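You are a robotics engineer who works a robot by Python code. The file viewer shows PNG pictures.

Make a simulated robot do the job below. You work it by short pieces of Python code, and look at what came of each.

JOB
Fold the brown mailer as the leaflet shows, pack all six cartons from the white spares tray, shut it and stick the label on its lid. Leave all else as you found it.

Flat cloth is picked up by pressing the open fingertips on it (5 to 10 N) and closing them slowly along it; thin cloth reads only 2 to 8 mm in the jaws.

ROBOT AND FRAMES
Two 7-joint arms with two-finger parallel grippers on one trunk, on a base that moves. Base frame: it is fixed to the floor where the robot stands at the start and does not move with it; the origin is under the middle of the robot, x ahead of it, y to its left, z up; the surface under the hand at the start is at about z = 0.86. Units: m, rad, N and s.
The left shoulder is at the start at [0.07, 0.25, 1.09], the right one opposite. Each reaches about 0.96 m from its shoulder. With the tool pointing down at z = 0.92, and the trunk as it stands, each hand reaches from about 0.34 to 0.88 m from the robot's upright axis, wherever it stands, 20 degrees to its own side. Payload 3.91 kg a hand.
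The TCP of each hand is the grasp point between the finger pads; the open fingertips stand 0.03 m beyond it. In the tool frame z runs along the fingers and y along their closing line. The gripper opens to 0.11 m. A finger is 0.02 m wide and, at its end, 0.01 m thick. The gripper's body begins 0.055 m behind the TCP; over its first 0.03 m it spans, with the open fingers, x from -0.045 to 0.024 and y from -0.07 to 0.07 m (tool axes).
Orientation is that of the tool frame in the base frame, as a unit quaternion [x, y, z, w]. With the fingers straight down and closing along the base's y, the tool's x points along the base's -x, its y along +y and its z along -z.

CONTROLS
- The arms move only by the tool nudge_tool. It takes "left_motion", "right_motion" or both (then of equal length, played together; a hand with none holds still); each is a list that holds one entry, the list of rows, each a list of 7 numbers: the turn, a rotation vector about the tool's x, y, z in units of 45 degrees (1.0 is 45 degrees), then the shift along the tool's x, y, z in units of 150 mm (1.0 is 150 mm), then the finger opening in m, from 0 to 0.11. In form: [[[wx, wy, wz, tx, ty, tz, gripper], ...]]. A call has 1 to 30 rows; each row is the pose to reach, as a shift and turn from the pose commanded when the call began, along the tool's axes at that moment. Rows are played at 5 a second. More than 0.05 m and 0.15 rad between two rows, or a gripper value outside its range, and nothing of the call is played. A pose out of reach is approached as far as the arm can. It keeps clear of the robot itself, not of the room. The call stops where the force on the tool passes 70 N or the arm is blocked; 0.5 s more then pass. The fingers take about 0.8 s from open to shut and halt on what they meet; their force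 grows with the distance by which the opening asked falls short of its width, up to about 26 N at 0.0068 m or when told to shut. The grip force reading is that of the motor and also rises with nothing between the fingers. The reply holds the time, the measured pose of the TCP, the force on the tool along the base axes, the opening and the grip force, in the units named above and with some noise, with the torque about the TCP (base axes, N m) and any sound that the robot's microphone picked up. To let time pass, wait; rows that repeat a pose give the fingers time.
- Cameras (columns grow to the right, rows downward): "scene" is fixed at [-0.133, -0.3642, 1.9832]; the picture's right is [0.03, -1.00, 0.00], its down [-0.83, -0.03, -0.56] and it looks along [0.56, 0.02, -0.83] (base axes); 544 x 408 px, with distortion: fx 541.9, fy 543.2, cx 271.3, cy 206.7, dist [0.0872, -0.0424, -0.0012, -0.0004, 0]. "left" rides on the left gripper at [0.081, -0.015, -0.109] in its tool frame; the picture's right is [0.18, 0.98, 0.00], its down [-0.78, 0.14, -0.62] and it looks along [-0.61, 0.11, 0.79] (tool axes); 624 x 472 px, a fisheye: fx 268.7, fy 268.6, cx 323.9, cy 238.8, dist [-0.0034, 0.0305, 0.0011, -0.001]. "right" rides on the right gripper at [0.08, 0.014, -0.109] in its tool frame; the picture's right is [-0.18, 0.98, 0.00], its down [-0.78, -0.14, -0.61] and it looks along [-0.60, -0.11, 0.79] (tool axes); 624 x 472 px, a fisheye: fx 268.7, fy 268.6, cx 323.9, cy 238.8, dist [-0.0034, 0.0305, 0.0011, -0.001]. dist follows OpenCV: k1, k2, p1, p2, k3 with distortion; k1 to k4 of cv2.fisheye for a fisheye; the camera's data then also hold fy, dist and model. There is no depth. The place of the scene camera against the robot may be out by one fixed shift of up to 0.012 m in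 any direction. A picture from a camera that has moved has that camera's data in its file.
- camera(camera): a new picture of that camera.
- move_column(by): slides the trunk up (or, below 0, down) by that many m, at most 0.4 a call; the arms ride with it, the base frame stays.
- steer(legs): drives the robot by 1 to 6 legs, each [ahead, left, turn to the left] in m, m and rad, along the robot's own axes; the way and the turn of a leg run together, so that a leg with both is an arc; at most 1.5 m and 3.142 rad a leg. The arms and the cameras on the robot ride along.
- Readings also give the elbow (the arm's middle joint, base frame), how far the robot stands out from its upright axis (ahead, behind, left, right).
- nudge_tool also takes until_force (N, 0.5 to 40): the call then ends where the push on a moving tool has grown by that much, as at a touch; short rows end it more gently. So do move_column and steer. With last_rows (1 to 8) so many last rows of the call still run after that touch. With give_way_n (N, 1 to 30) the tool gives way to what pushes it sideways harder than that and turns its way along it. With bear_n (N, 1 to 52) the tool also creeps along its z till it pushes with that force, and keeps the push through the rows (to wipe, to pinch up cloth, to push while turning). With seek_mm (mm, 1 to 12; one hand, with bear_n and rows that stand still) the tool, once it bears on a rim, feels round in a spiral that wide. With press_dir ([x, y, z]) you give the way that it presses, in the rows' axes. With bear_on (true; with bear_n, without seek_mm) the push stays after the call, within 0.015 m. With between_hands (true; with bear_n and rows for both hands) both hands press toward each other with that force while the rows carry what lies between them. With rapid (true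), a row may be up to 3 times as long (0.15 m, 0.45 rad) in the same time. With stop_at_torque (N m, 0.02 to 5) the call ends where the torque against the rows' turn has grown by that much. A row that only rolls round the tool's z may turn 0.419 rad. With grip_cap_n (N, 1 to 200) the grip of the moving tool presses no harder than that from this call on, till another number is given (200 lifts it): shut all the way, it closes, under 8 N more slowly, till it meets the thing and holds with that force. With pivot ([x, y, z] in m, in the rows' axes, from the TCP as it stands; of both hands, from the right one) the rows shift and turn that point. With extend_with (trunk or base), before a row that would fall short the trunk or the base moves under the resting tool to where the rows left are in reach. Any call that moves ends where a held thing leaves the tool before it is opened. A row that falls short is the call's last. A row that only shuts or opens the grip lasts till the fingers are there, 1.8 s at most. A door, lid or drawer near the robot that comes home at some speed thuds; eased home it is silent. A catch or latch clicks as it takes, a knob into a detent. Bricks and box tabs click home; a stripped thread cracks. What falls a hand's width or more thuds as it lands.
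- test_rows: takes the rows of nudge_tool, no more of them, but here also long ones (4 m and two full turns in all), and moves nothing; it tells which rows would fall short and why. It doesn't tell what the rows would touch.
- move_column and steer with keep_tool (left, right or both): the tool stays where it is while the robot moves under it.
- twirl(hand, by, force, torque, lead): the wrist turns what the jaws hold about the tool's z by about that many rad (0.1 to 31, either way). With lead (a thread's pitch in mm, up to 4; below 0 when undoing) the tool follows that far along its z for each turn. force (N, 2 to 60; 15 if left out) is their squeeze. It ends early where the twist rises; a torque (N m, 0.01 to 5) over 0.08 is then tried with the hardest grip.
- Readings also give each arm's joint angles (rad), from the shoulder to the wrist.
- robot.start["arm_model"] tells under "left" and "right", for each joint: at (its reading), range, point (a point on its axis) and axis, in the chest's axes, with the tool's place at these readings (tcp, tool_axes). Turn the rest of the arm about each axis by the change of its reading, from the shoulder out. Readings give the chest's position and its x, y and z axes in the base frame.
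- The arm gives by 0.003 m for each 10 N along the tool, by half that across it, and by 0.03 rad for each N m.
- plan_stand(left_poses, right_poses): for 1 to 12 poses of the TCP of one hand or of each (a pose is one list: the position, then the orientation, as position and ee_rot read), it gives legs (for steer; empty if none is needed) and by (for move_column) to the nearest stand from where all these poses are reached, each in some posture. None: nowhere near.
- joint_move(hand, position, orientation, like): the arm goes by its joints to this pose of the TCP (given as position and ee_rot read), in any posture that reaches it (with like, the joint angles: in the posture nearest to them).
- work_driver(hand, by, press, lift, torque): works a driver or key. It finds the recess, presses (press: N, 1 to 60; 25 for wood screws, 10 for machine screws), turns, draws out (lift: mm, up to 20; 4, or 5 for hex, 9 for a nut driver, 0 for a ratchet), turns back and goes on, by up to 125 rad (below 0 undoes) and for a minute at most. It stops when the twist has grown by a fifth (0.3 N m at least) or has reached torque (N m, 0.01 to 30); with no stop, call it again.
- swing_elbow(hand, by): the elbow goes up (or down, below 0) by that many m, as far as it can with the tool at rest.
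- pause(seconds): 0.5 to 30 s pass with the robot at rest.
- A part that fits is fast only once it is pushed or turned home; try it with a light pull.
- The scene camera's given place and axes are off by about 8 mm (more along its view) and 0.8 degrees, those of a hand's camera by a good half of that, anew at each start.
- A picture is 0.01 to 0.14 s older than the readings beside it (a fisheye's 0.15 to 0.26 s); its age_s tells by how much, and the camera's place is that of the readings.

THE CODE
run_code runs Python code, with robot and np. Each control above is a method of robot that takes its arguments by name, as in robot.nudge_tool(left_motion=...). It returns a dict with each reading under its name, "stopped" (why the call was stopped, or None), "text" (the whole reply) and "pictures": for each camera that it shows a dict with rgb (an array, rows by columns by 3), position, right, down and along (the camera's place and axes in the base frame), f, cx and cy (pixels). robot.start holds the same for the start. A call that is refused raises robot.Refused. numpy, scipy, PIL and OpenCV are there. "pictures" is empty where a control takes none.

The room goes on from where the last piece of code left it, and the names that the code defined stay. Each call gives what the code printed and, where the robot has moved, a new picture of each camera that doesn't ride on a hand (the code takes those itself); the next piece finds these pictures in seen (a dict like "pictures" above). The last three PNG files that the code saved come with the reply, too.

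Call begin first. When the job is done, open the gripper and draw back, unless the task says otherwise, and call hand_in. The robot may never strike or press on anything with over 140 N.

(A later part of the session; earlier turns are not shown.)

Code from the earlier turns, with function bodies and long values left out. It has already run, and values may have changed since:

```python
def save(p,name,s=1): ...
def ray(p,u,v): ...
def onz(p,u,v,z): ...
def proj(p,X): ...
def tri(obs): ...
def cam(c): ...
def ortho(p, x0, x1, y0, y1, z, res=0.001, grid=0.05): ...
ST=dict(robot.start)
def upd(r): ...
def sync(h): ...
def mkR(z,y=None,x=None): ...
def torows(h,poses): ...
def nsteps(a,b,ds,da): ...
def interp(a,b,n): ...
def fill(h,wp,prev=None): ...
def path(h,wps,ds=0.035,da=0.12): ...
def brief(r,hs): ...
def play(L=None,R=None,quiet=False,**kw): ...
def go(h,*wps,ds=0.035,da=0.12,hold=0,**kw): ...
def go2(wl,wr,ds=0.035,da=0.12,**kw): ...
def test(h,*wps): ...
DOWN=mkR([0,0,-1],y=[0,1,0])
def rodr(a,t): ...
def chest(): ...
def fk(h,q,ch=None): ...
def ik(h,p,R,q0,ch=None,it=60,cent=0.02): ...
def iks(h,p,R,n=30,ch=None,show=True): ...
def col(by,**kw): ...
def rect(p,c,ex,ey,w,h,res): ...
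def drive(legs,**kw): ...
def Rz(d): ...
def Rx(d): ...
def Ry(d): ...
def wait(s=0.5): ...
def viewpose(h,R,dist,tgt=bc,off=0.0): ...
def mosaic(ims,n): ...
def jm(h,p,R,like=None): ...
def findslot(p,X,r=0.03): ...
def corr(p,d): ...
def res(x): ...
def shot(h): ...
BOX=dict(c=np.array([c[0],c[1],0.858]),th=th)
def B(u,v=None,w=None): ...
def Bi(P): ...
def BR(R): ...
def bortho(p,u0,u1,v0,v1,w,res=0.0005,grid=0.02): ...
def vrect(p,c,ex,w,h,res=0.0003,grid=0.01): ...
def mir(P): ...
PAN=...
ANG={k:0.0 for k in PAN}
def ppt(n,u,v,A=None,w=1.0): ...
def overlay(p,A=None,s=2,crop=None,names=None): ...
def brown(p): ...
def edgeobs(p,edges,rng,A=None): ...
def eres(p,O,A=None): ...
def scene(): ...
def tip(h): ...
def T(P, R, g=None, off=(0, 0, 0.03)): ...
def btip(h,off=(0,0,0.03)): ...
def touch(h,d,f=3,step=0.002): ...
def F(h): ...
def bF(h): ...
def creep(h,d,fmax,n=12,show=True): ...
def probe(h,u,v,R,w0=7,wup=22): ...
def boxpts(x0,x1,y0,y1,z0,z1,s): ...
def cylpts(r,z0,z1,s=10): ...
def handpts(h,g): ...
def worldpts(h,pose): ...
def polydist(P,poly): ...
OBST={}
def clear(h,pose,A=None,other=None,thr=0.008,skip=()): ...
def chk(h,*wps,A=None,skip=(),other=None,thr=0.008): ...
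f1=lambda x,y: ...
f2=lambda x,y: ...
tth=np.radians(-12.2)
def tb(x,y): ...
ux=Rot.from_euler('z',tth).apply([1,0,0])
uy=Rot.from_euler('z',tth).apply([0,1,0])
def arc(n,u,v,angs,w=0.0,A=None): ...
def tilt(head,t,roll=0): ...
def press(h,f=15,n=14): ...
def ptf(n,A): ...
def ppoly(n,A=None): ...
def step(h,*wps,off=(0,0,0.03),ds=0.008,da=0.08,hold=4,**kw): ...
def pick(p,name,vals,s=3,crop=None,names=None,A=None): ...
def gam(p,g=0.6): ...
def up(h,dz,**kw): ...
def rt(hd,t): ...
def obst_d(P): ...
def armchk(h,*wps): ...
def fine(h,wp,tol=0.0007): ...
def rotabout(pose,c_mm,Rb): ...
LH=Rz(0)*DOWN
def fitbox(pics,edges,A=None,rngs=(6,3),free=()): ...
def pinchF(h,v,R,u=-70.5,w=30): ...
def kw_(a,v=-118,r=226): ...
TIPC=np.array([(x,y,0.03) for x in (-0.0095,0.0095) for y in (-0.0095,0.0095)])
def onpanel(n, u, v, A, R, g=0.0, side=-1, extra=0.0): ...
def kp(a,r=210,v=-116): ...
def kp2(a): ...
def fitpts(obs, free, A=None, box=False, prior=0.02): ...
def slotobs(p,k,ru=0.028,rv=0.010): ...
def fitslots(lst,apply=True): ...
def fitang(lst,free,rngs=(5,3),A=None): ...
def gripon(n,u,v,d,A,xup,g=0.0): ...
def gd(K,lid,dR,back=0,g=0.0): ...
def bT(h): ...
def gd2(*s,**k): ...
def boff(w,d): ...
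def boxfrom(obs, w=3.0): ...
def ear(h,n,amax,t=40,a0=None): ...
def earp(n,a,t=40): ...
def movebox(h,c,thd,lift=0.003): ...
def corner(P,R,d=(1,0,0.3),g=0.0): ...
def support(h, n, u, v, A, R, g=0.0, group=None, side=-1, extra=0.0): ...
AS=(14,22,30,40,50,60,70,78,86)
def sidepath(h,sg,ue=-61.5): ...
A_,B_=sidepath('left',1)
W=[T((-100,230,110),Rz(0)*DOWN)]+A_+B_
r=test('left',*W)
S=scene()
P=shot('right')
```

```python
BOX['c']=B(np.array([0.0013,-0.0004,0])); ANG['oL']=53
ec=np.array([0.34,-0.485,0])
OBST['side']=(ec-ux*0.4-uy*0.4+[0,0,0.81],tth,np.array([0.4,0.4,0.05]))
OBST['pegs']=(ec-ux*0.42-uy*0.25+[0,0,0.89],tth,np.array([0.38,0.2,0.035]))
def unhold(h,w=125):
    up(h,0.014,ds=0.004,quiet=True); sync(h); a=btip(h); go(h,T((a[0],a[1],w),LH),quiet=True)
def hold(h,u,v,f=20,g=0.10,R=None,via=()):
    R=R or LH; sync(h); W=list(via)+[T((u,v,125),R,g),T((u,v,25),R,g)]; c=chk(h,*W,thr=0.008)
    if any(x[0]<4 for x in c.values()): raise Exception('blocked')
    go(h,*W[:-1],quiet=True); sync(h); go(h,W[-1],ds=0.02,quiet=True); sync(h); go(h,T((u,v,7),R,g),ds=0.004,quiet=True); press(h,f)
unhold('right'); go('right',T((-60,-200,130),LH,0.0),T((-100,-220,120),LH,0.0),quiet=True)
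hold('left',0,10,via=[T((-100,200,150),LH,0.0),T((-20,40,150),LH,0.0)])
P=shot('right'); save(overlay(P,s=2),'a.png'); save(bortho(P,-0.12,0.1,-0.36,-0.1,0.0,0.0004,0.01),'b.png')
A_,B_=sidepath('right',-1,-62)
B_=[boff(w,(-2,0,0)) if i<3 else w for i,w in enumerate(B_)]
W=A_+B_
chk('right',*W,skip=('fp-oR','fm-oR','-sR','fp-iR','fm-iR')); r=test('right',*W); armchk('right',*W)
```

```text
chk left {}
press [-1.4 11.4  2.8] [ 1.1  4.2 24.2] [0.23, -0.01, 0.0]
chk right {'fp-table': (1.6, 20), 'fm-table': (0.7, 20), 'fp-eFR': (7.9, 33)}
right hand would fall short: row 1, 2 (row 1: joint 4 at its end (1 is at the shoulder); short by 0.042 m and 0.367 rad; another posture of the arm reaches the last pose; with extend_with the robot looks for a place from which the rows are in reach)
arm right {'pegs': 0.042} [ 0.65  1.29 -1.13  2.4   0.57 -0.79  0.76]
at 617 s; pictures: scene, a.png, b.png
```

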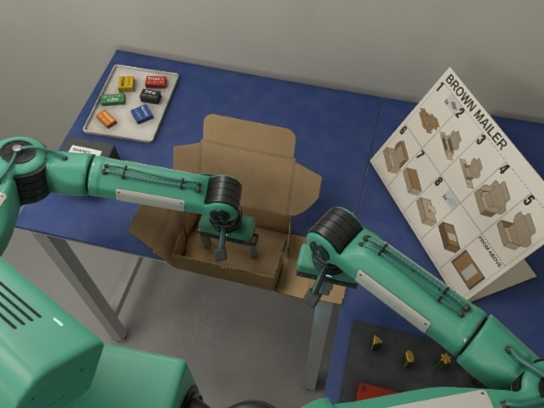

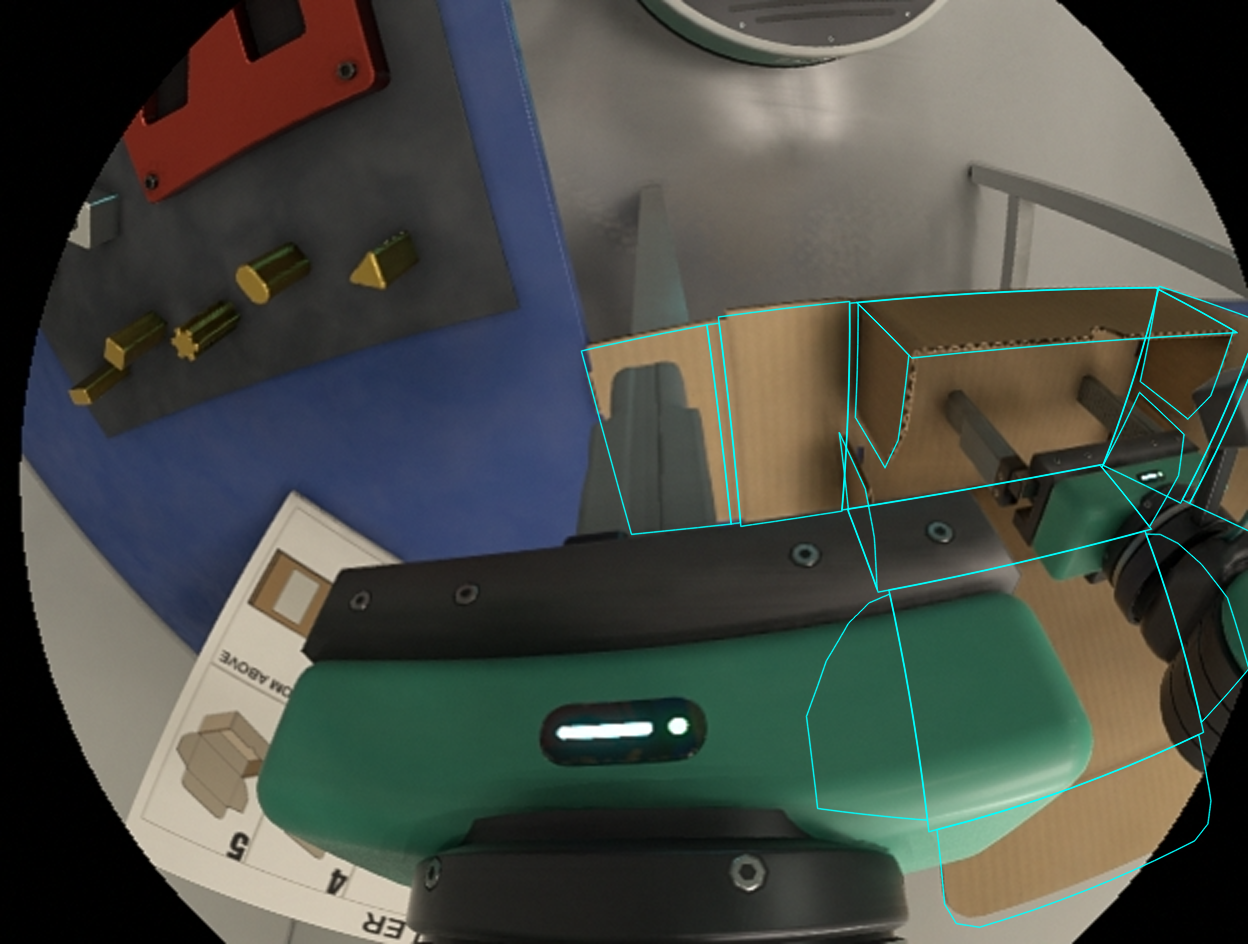

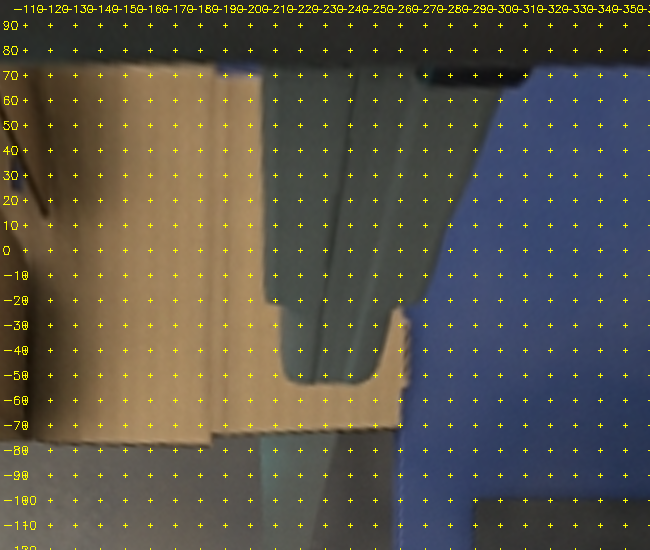

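```python
BOX['c']=B(np.array([-0.0012,0.0025,0]))
def sidepath(h,sg,ue=-61.5,t=45,u0=-88,hd=5):
    s='L' if sg>0 else 'R'; n='o'+s; R0_=tilt(-hd*sg,t)
    A=[corner((u0-3,184*sg,25),R0_),corner((u0,184*sg,-16),R0_),corner((ue,184*sg,-17),R0_),corner((ue,184*sg,-10),R0_)]
    Bq=[support(h,n,np.interp(a,[14,30,50,86],[-69,-68,-63,-55]),np.interp(a,[14,60],[172,170])*sg,{**ANG,n:a},tilt(-sg*np.interp(a,[40,86],[hd,35]),t),group=[n,'s'+s,'i'+s]) for a in AS]
    return A,Bq
for t in (40,36):
    A_,B_=sidepath('right',-1,-61.5,t,-83); W=A_+B_
    chk('right',*W,skip=('fp-oR','fm-oR','-sR','fp-iR','fm-iR')); r=test('right',*W); armchk('right',*W)
    for w in B_: print(np.round(Bi(w[0]+w[1].apply([0,0,0.03]))*1000,1),end=' ')
print(ST['right_elbow'],ST['chest position'])
```

```text
chk right {'fp-table': (2.2, 17), 'fm-table': (1.3, 17), 'fp-eFR': (7.9, 30)}
every row is in reach
arm right {'pegs': 0.052} [ 0.71  1.25 -1.14  2.39  0.69 -0.91  0.7 ]
[ -69.  -176.3   -9.1] [ -68.5 -177.    -1.2] [ -68.  -176.7    6.7] [ -65.5 -175.7   15.3] [ -63.  -171.5   25.6] [ -60.8 -161.1   37.2] [ -58.6 -149.7   46. ] [ -56.8 -142.7   50.2] [ -55.  -135.2   53.4] chk right {'fp-table': (1.8, 17), 'fm-table': (0.9, 17), 'fp-eFR': (7.8, 30)}
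every row is in reach
arm right {'pegs': 0.061} [ 0.77  1.23 -1.16  2.38  0.78 -0.99  0.66]
[ -69.  -176.9  -11.5] [ -68.5 -177.9   -3.4] [ -68.  -177.9    4.7] [ -65.5 -178.7   11.7] [ -63.  -173.6   23.7] [ -60.8 -170.8   31.7] [ -58.6 -153.9   44.5] [ -56.8 -142.9   50.2] [ -55.  -135.4   53.3] [0.0575, -0.7085, 1.1998] [-0.048, -0.0609, 1.2237]
at 617 s; pictures: scene
```

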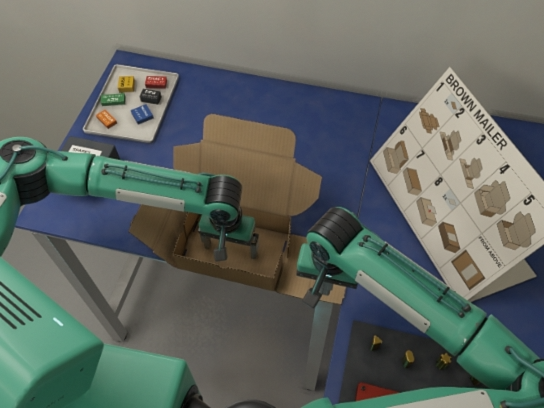

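```python
A_,B_=sidepath('right',-1,-61.5,40,-84)
B_=[boff(w,(-2,0,0)) if i<2 else w for i,w in enumerate(B_)]
sync('right'); go('right',boff(A_[0],(0,0,30)),A_[0],quiet=True); print(ST['right_elbow']); sync('right'); go('right',A_[1],ds=0.012,quiet=True); fine('right',A_[1]); print(ST['right_elbow'])
for w in A_[2:]+B_:
    step('right',w)
    if np.linalg.norm(bF('right'))>7: break
print(ST['right_elbow'])
S=scene(); ANG['oR']=85; save(overlay(S,s=4,crop=(80,90,380,330)),'b.png')
```

```text
R p=[ 0.3119 -0.4075  0.9581] err=[  5.4 -15.8  56.2] ae=0.237 F=[0.0, 0.7, -0.2] T=[-0.05, -0.01, -0.03] w=0.0 g=19.5
right hand out of reach, approached as far as the arm can: row 5 (row 5: joint 4 at its end (1 is at the shoulder); short by 0.015 m and 0.122 rad) | right joints allow a turn about the tool's z of: [1.745, -4.538]
[0.0393, -0.7108, 1.1736]
[0.0413, -0.6978, 1.1168]
r [ -68.7 -174.5  -24.5] [ 0.1  0.3 -0.3] | other [-0.2  8.8  2.8] [ 0.6  3.2 24.9] 
r [ -69.6 -174.6  -17.6] [-0.5  1.2 -0.5] | other [-0.2  8.8  2.8] [ 1.3  4.  23.4] 
r [ -71.3 -177.2  -12. ] [-0.7  0.6 -0.9] | other [-0.2  8.8  2.8] [ 1.3  3.6 24.4] 
r [ -71.  -176.9   -2.8] [-2.3  1.7 -2.5] | other [-0.   8.6  2.8] [ 1.2  2.9 23.9] 
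r [ -68.  -177.3    5.2] [-3.4  1.4 -3. ] | other [1.1 8.2 4.2] [ 3.1  1.1 23.4] 
r [ -65.  -176.1   13.2] [-4.7  1.1 -3.9] | other [1.5 7.8 4.2] [ 4.2  0.2 23.1] 
r [ -63.3 -170.3   23.7] [-4.4  1.1 -3.9] | other [1.6 6.8 1.5] [ 4.5  0.3 22.6] 
r [ -61.  -163.8   35.1] [-3.4  0.3 -2.3] | other [1.6 6.8 1.5] [ 4.   0.3 22.7] 
r [ -57.6 -150.9   43.5] [ 0.1 -0.5 -0.9] | other [1.6 6.8 1.5] [ 4.4  0.6 22.9] 
r [ -54.9 -145.4   49.7] [ 0.4 -1.9 -1.5] | other [1.5 6.8 1.5] [ 4.1  0.6 23.8] 
r [ -52.6 -136.3   51.9] [-1.  -2.1 -0.3] | other [1.5 6.8 1.5] [ 2.9  1.  22.7] 
[0.0365, -0.7088, 1.1694]
at 637 s; pictures: scene, b.png
```

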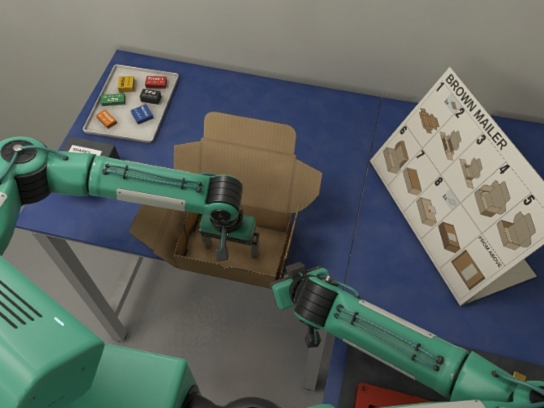

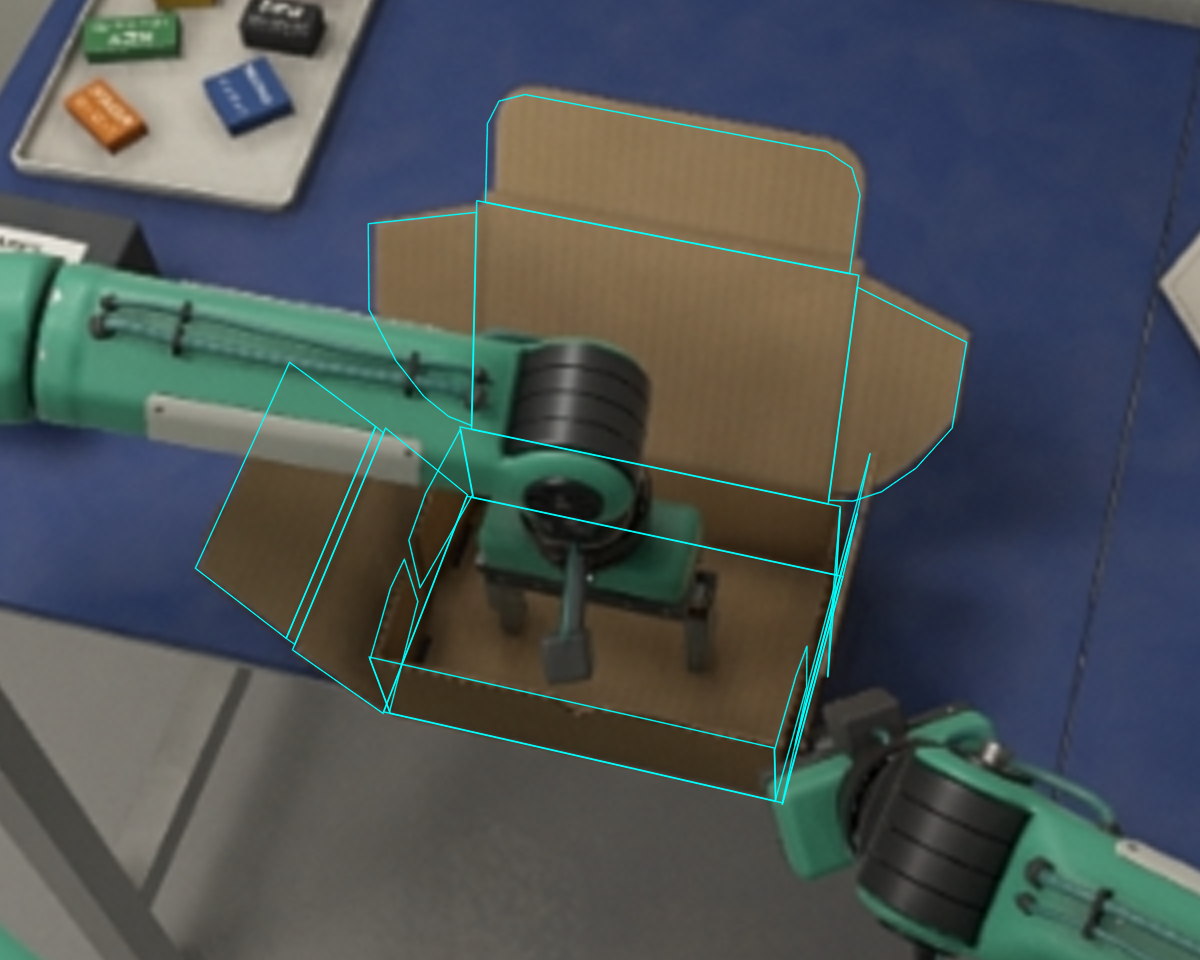

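```python
step('right',boff(B_[-1],(-3,-20,-5)),boff(B_[-1],(-22,-45,-15)))
go('right',T((-100,-205,60),tilt(45,35)),T((-90,-230,140),Rx(25)*DOWN),quiet=True)
ANG['oR']=52
up('left',0.016,ds=0.004,quiet=True); sync('left'); go('left',T((0,45,14),LH,0.08),ds=0.008,quiet=True); sync('left'); go('left',T((0,45,7),LH),ds=0.004,quiet=True); press('left',18)
go('right',T((-10,-190,170),Rx(25)*DOWN,0.06),quiet=True)
S=scene(); P=shot('right'); PL=shot('left')
fitslots([(P,['BL','FL']),(PL,['BR','FR','FL'])])
save(overlay(S,s=4,crop=(80,90,380,330)),'c.png'); save(overlay(P,s=2),'a.png'); save(overlay(PL,s=2),'b.png')
```

```text
r [ -74.7 -182.2   37. ] [ 0.3 -0.3 -0.5] | other [1.4 6.8 1.5] [ 3.6  0.7 22.7] 
press [-0.5 45.   2.7] [-0.9  0.3 19.5] [-0.07, 0.06, 0.05]
slots ['FL', 'BR'] [ 0.6 -1.6 -0.6  1.6] [ 0.4574 -0.2434  0.86  ] -11.44
at 654 s; pictures: scene, c.png, a.png, b.png
```

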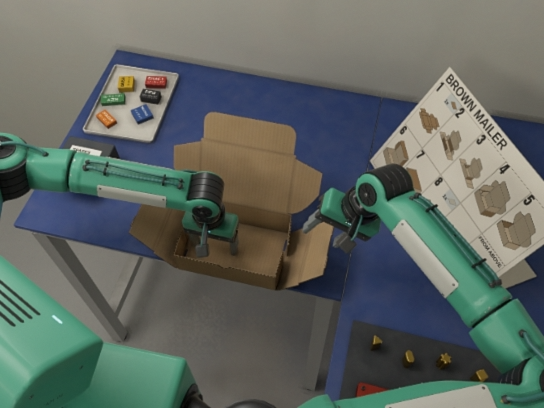

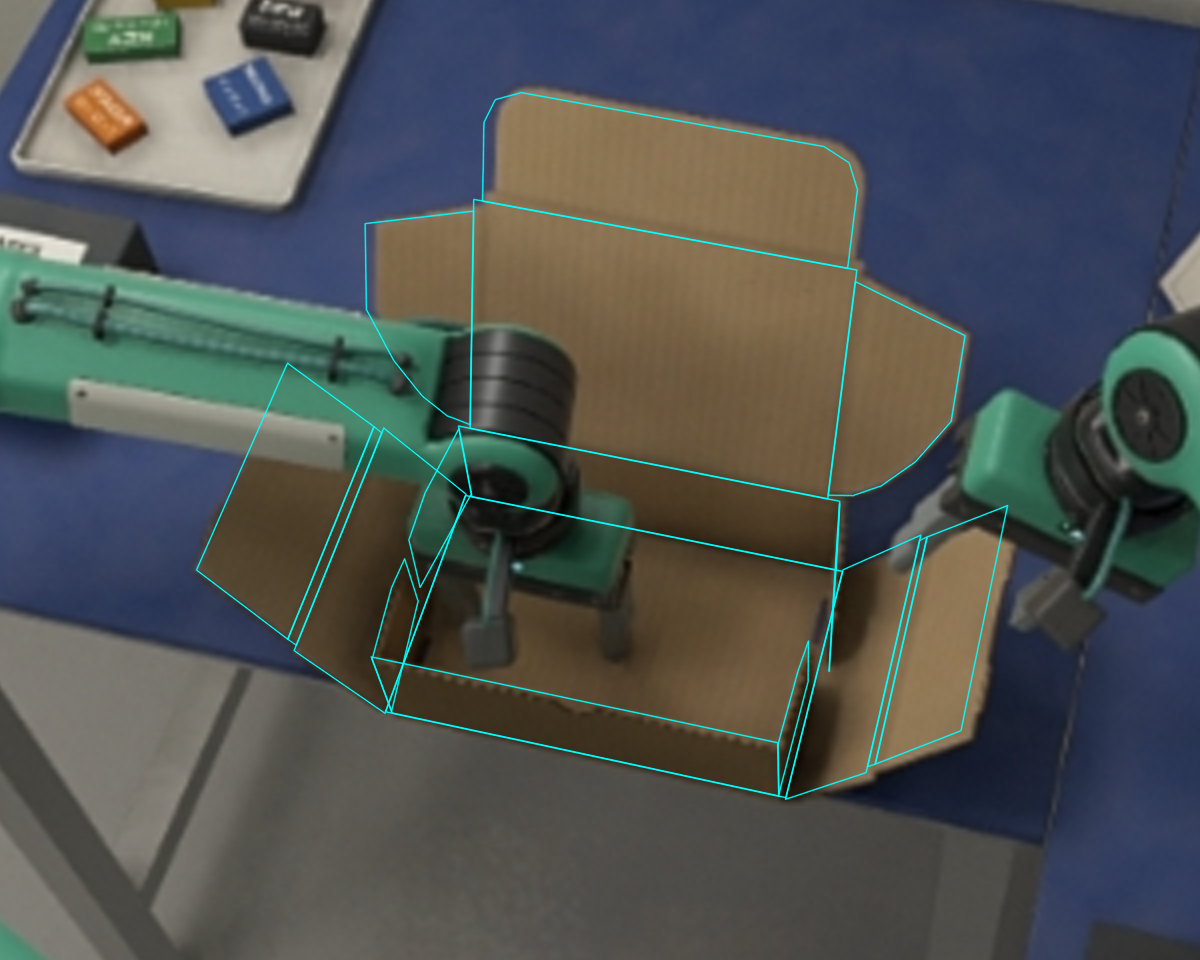

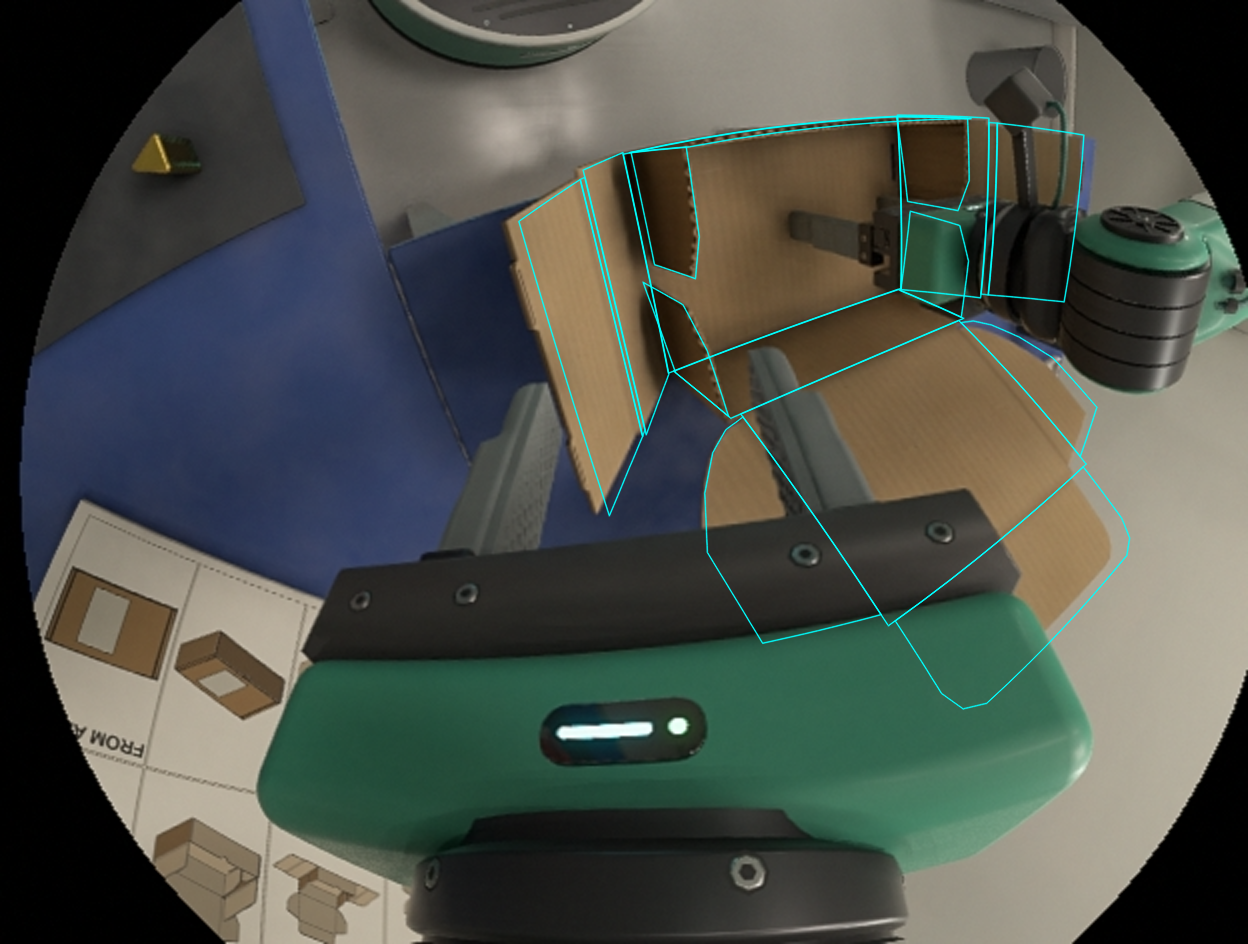

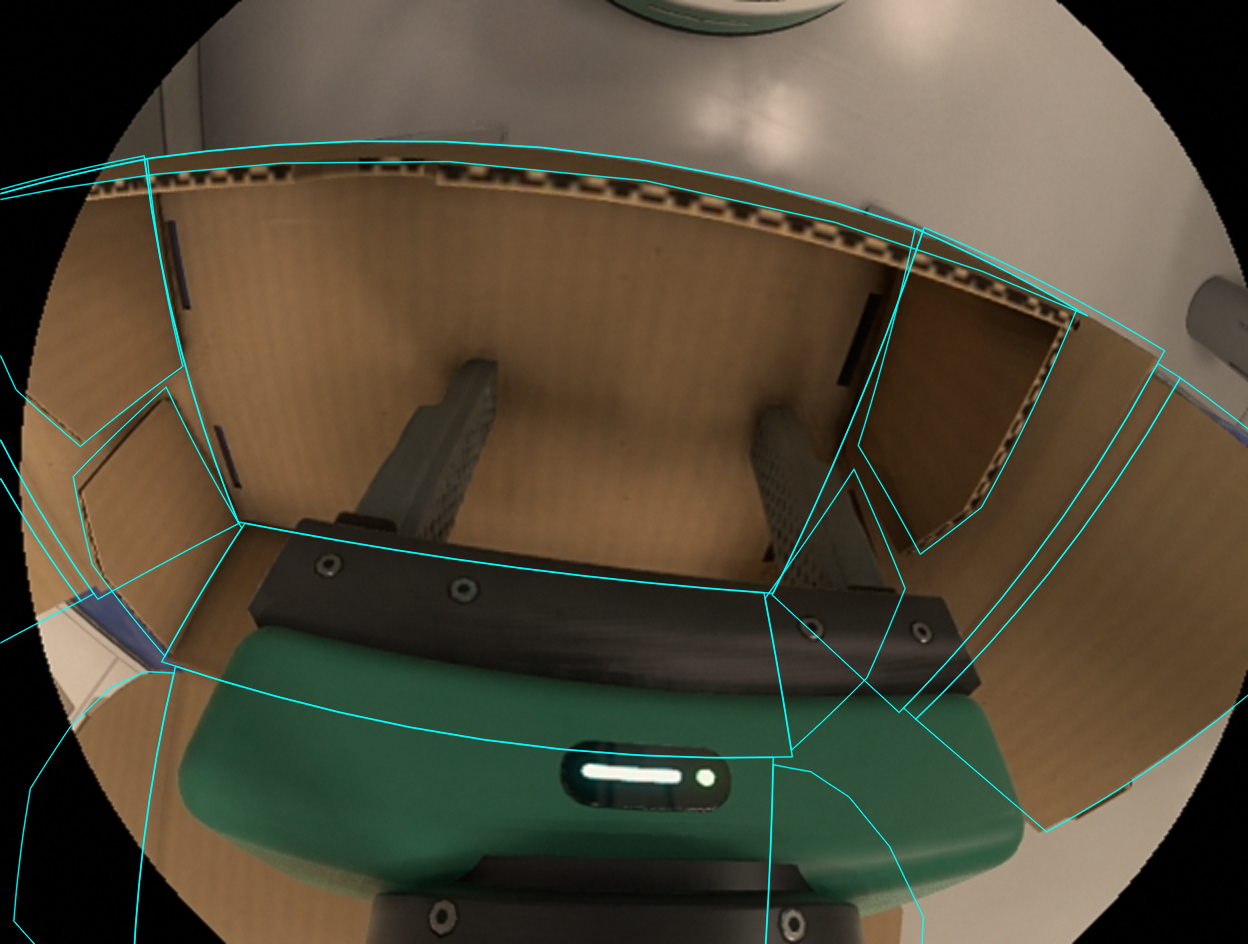

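```python
def px(p,x,y,s=2,o=(0,0)): return (p,o[0]+(x+.5)/s-.5,o[1]+(y+.5)/s-.5)
boxfrom([(*px(PL,171,222),-54.5,-109.8),(*px(PL,187,308),-24.2,-109.8),(*px(PL,219,427),24.2,-109.8),(*px(PL,238,488),54.5,-109.8),(*px(PL,874,295),-54.5,109.8),(*px(PL,843,386),-24.2,109.8)])
ANG.update(oR=48,K=85.5,F=89)
save(overlay(S,s=4,crop=(80,90,380,330)),'c.png'); save(overlay(P,s=2),'a.png'); save(overlay(PL,s=2),'b.png')
def rollA(sg,o,psi):
    s='L' if sg>0 else 'R'; a=min(90,psi*0.6); A={**ANG,'o'+s:o,'s'+s:a,'i'+s:psi-a}
    if o>85: A['eF'+s]=A['eK'+s]=90
    return A
def rollp(sg,o,psi,tau,d=45,gap=1.0,g=None,u=-2):
    s='L' if sg>0 else 'R'; A=rollA(sg,o,psi); Rm,t=ptf('i'+s,A); n=Rm[:,2]
    Pi=(Rm@np.array([u/1000,sg*(0.195+d/1000),0.0])+t)*1000
    R=Rx(-sg*tau)*DOWN; yy=np.array([0,-sg*np.cos(np.radians(tau)),np.sin(np.radians(tau))])
    Pi=Pi-n*max(0,10*(yy@n))
    if g is None: g=(118.5+gap-sg*Pi[1])/np.cos(np.radians(tau))
    return T(Pi-yy*g/2,R,g/1000),A
def rollseq(sg,o0):
    Q=[rollp(sg,o0-8,0,45,g=60)]+[rollp(sg,o,p,45,g=60) for o,p in ((o0,0),(65,4),(78,8),(89,10),(90,25),(90,40),(90,55))]
    Q+=[rollp(sg,90,70,40,g=60),rollp(sg,90,85,33,g=60)]
    Q+=[rollp(sg,90,p,t) for p,t in ((100,27),(112,22),(124,17),(135,13),(145,9),(155,5),(165,2),(172,0))]
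    return Q
Q=rollseq(-1,48)
for w,A in Q: print(A['oR'],A['sR']+A['iR'],np.round(Bi(w[0]+w[1].apply([0,0,0.03]))*1000,1),round(w[2]*1000,1),{k:float(v) for k,v in clear('right',w,A,thr=0.005).items()})
test('right',*[w for w,A in Q])
```

```text
[ 0.4582 -0.2423  0.86  ] -11.86 [ 1.1  0.8  0.3  1.2 -0.4  2.2 -1.1  1.8  0.  -3.5  0.1 -2.6]
40 0.0 [  -2.  -239.8   50.6] 60.0 {'fp-iR': -1.5}
48 0.0 [  -2.  -229.1   64. ] 60.0 {'fp-iR': -0.0}
65 4.0 [  -2.  -197.    89.3] 60.0 {'fp-iR': -0.0}
78 8.0 [  -2.  -166.1  100.9] 60.0 {'fp-iR': -0.0}
89 10.0 [  -2.  -139.1  103.9] 60.0 {'fp-iR': -0.0}
90 25.0 [  -2.  -122.   100.9] 60.0 {'fp-iR': -0.0}
90 40.0 [  -2.  -108.5   93.7] 60.0 {'fp-iR': 0.0}
90 55.0 [ -2.  -98.7  84.3] 60.0 {'fp-iR': -0.0, 'fm-oR': 1.4}
90 70.0 [ -2.  -93.9  75.3] 60.0 {'fp-iR': -0.0, 'fm-eFR': 2.3, 'fm-eKR': 2.3, 'fm-oR': -1.3}
90 85.0 [ -2.  -92.4  66.2] 60.0 {'fp-iR': 0.0, 'fm-eFR': 3.1, 'fm-eKR': 3.1, 'fm-oR': -0.9}
90 100.0 [ -2.  -93.1  56.5] 59.2 {'fp-iR': -0.0, 'fm-oR': 1.0}
90 112.0 [ -2.  -94.1  49.8] 54.8 {'fp-iR': -0.0, 'fm-eFR': 5.0, 'fm-eKR': 5.0, 'fm-oR': 1.0}
90 124.0 [ -2.  -96.   43.7] 49.0 {'fp-iR': 0.0, 'fm-eFR': 5.0, 'fm-eKR': 5.0, 'fm-oR': 1.0}
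90 135.0 [ -2.  -98.6  38.4] 42.9 {'fp-iR': -0.0, 'fm-oR': 1.0}
90 145.0 [  -2.  -101.5   34.5] 36.5 {'fp-iR': -0.0, 'fm-eFR': 5.0, 'fm-eKR': 5.0, 'fm-oR': 1.0}
90 155 [  -2.  -104.8   31.6] 29.5 {'fp-iR': -0.0, 'fm-eFR': 5.0, 'fm-eKR': 5.0, 'fm-oR': 1.0, 'fm-sR': 4.7}
90 165 [  -2.  -108.5   29.5] 22.1 {'fp-iR': -0.0, 'fm-oR': 1.0, 'fm-sR': 2.7}
90 172 [  -2.  -111.1   28.6] 16.7 {'fp-iR': -0.0, 'fm-eFR': 5.0, 'fm-eKR': 5.0, 'fm-oR': 1.0, 'fm-sR': 1.3}
every row is in reach
at 654 s; pictures: scene, c.png, a.png, b.png
```

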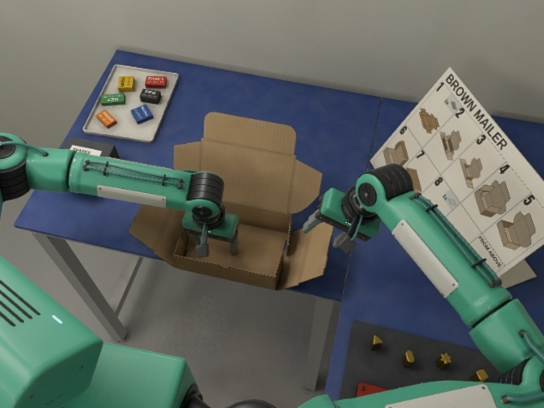

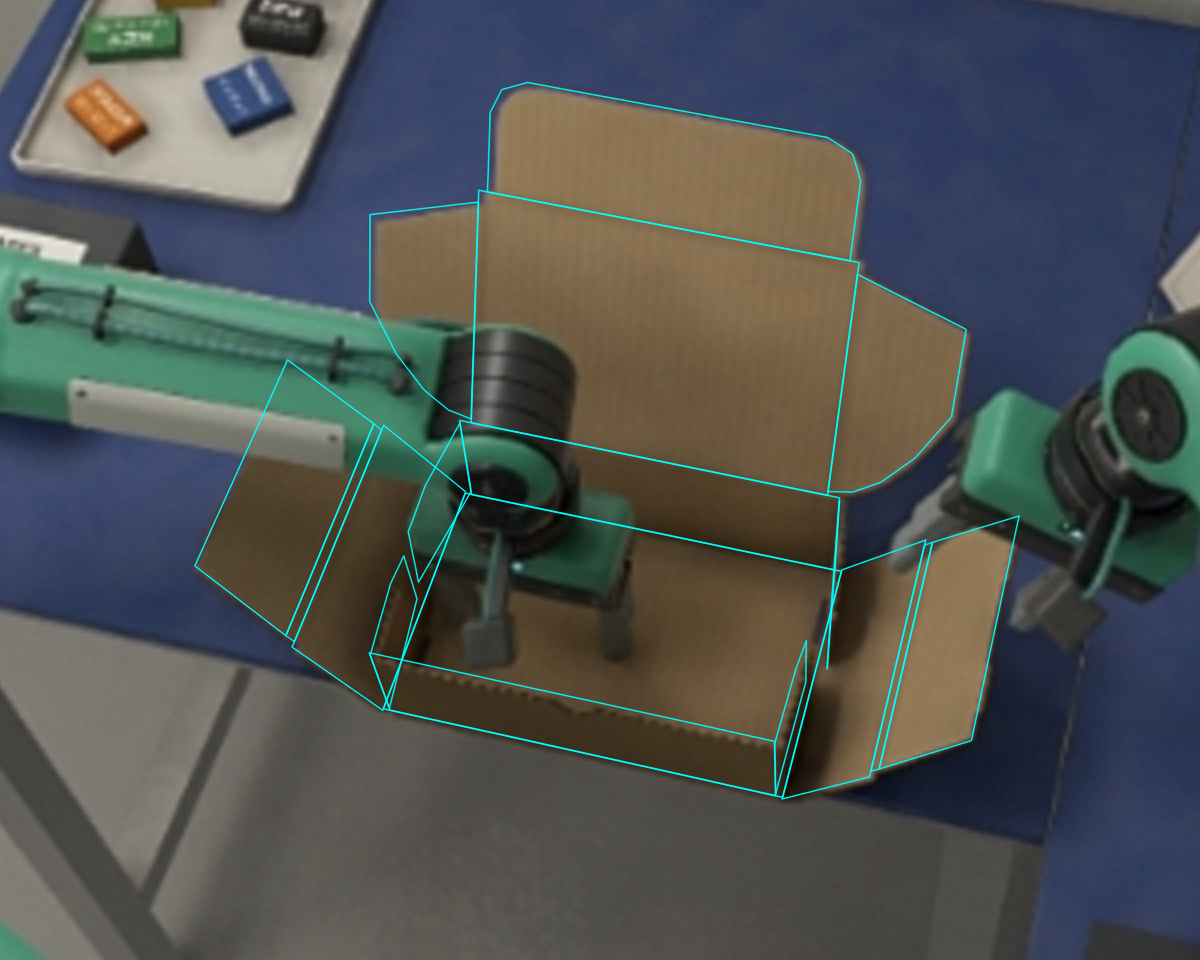

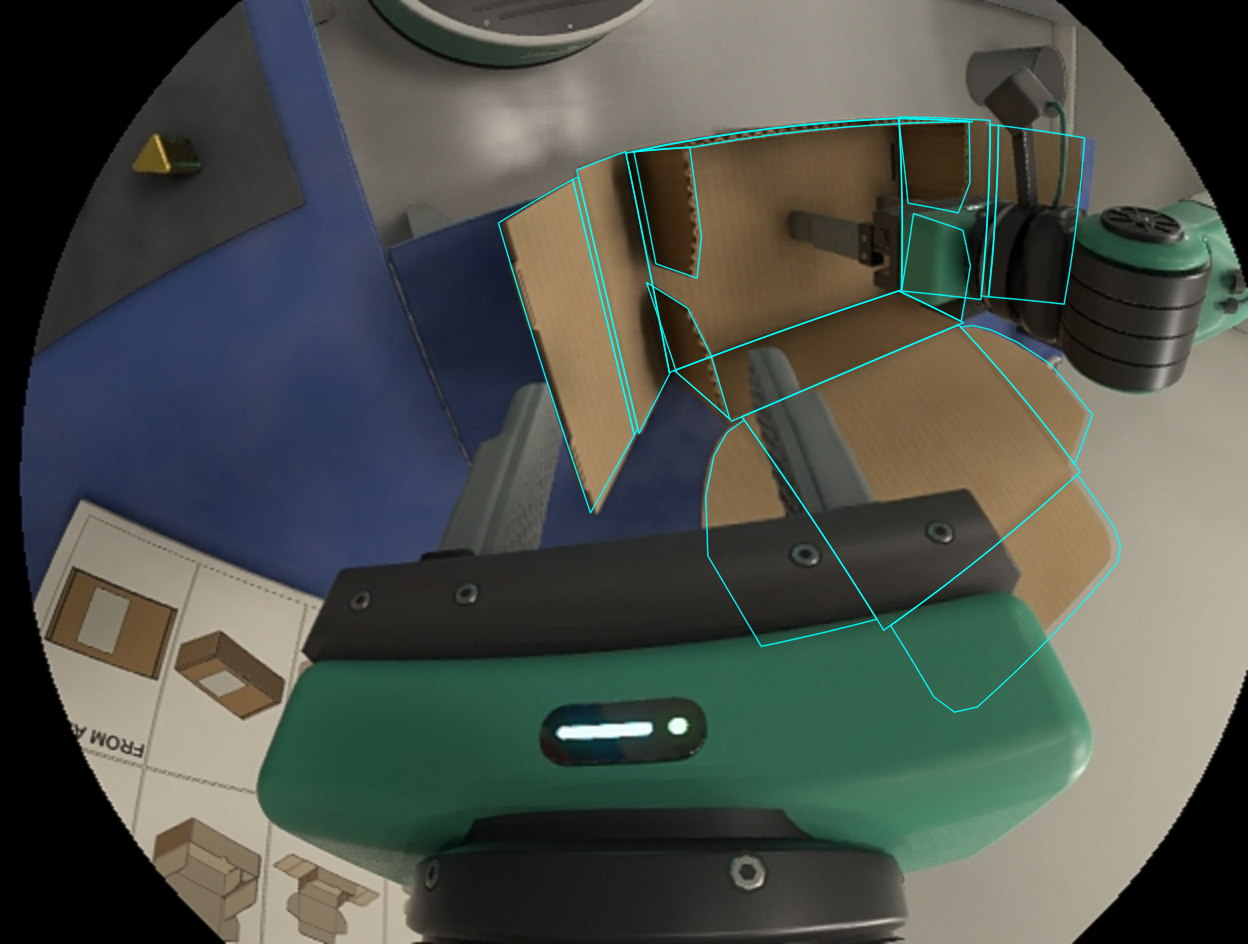

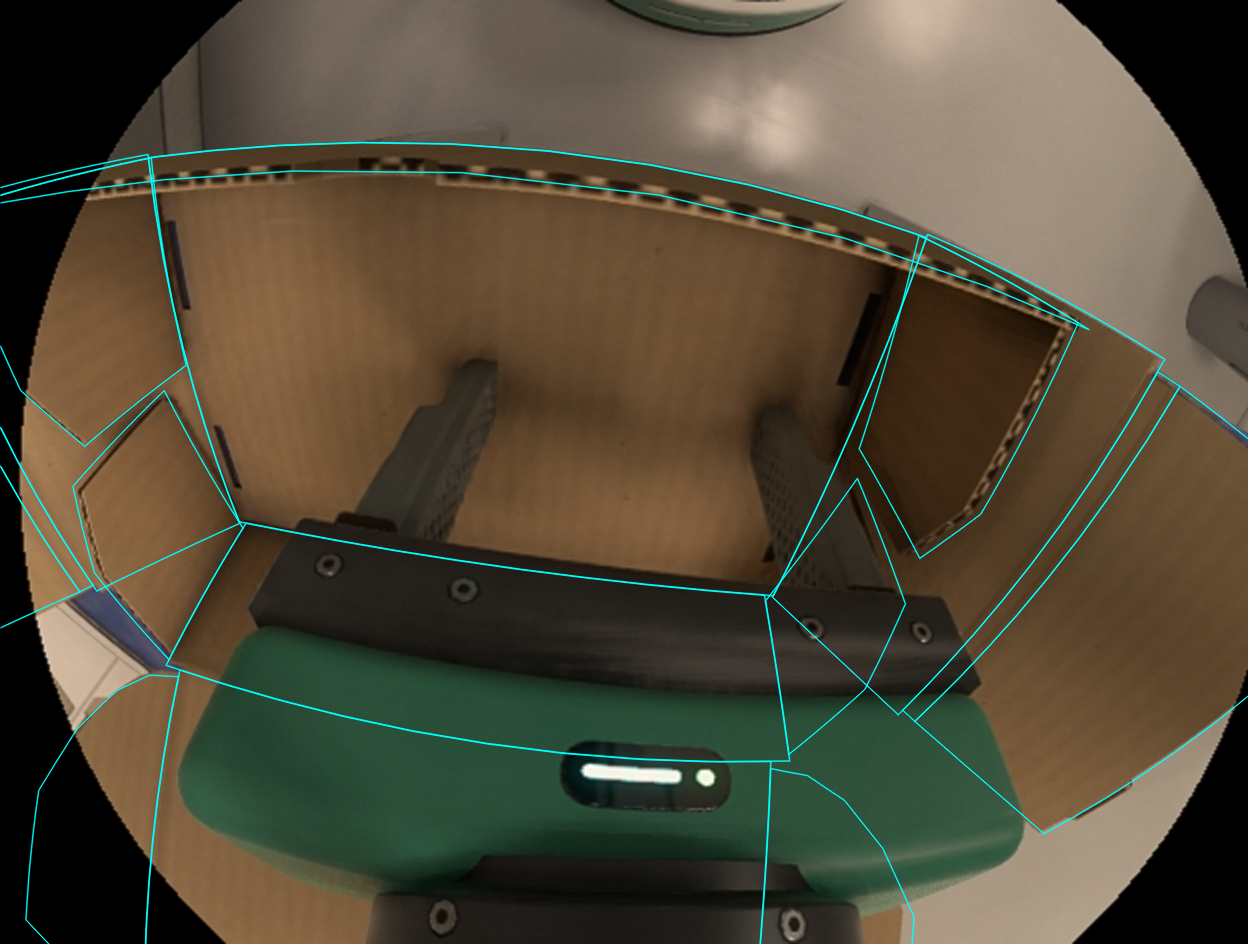

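```python
BOX['c']=B(np.array([-0.0005,-0.002,0])); ANG.update(oR=49,K=86.5)
def rollseq(sg,o0):
    G=65
    Q=[rollp(sg,o0-7,0,55,g=G)]+[rollp(sg,o,p,t,g=G) for o,p,t in ((o0+5,2,53),(65,4,50),(78,8,47),(89,10,45),(90,25,45),(90,40,45),(90,55,45),(90,70,40),(90,85,33))]
    Q+=[rollp(sg,90,p,t) for p,t in ((100,27),(112,22),(124,17),(135,13),(145,9),(155,5),(165,2),(172,0))]
    return Q
Q=rollseq(-1,49)
app=[T((-5,-270,170),Rx(40)*DOWN,0.065),boff(Q[0][0],(0,-45,22)),Q[0][0]]
c=chk('right',*app); armchk('right',*app); r=test('right',*app)
if not any(v[0]<3 for v in c.values()) and 'every' in r['text']:
    sync('right'); go('right',*app[:2],quiet=True); fine('right',app[1]); step('right',app[2])
    for w,A in Q[1:10]:
        step('right',w); 
        if np.linalg.norm(bF('right'))>8: break
    ANG.update(A)
    S=scene(); P=shot('right'); PL=shot('left')
    save(overlay(S,s=4,crop=(80,90,380,330)),'c.png'); save(overlay(P,s=2),'a.png'); save(overlay(PL,s=2),'b.png')
```

```text
chk right {}
arm right {'pegs': 0.073} [ 0.59  1.2  -0.83  1.65  2.22 -1.15  0.08]
every row is in reach
r [  -1.6 -235.4   48.3] [-0.5  0.4 -0.2] | other [-2.2 45.6  2.7] [ 0.2  1.6 19.5] 
r [  -2.4 -217.3   69.2] [-0.3 -0.7 -1. ] | other [-2.2 45.6  2.7] [ 0.5  1.3 20.3] 
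r [  -2.2 -196.    86.5] [ 0.9 -0.3 -0.5] | other [-2.2 45.6  2.7] [-0.6  0.7 20.6] 
r [  -3.  -167.    98.7] [-0.1 -1.  -0.3] | other [-2.2 45.6  2.7] [-0.3  2.  20. ] 
r [  -3.2 -141.2  101.3] [ 0.5 -0.4  0.2] | other [-2.2 45.6  2.7] [-0.1  1.1 19.5] 
r [  -2.5 -125.    98.8] [ 0.7 -0.9  0.3] | other [-2.2 45.6  2.7] [ 0.5  2.5 19.6] 
r [  -4.2 -111.    93. ] [-0.3 -2.5 -0.8] | other [-2.2 45.7  2.7] [ 0.   1.3 20.7] 
r [  -2.2 -101.4   82.6] [ 0.2 -1.1  2.5] | other [-2.2 45.6  2.7] [ 0.2  1.  20. ] 
r [ -1.7 -95.4  74.2] [ 0.2 -0.7  1.4] | other [-2.2 45.7  2.7] [-0.3  0.4 20.3] 
r [ -1.4 -95.   64.1] [0.2 0.9 2.1] | other [-2.2 45.7  2.7] [-0.1  1.4 19.5]
at 674 s; pictures: scene, c.png, a.png, b.png
```

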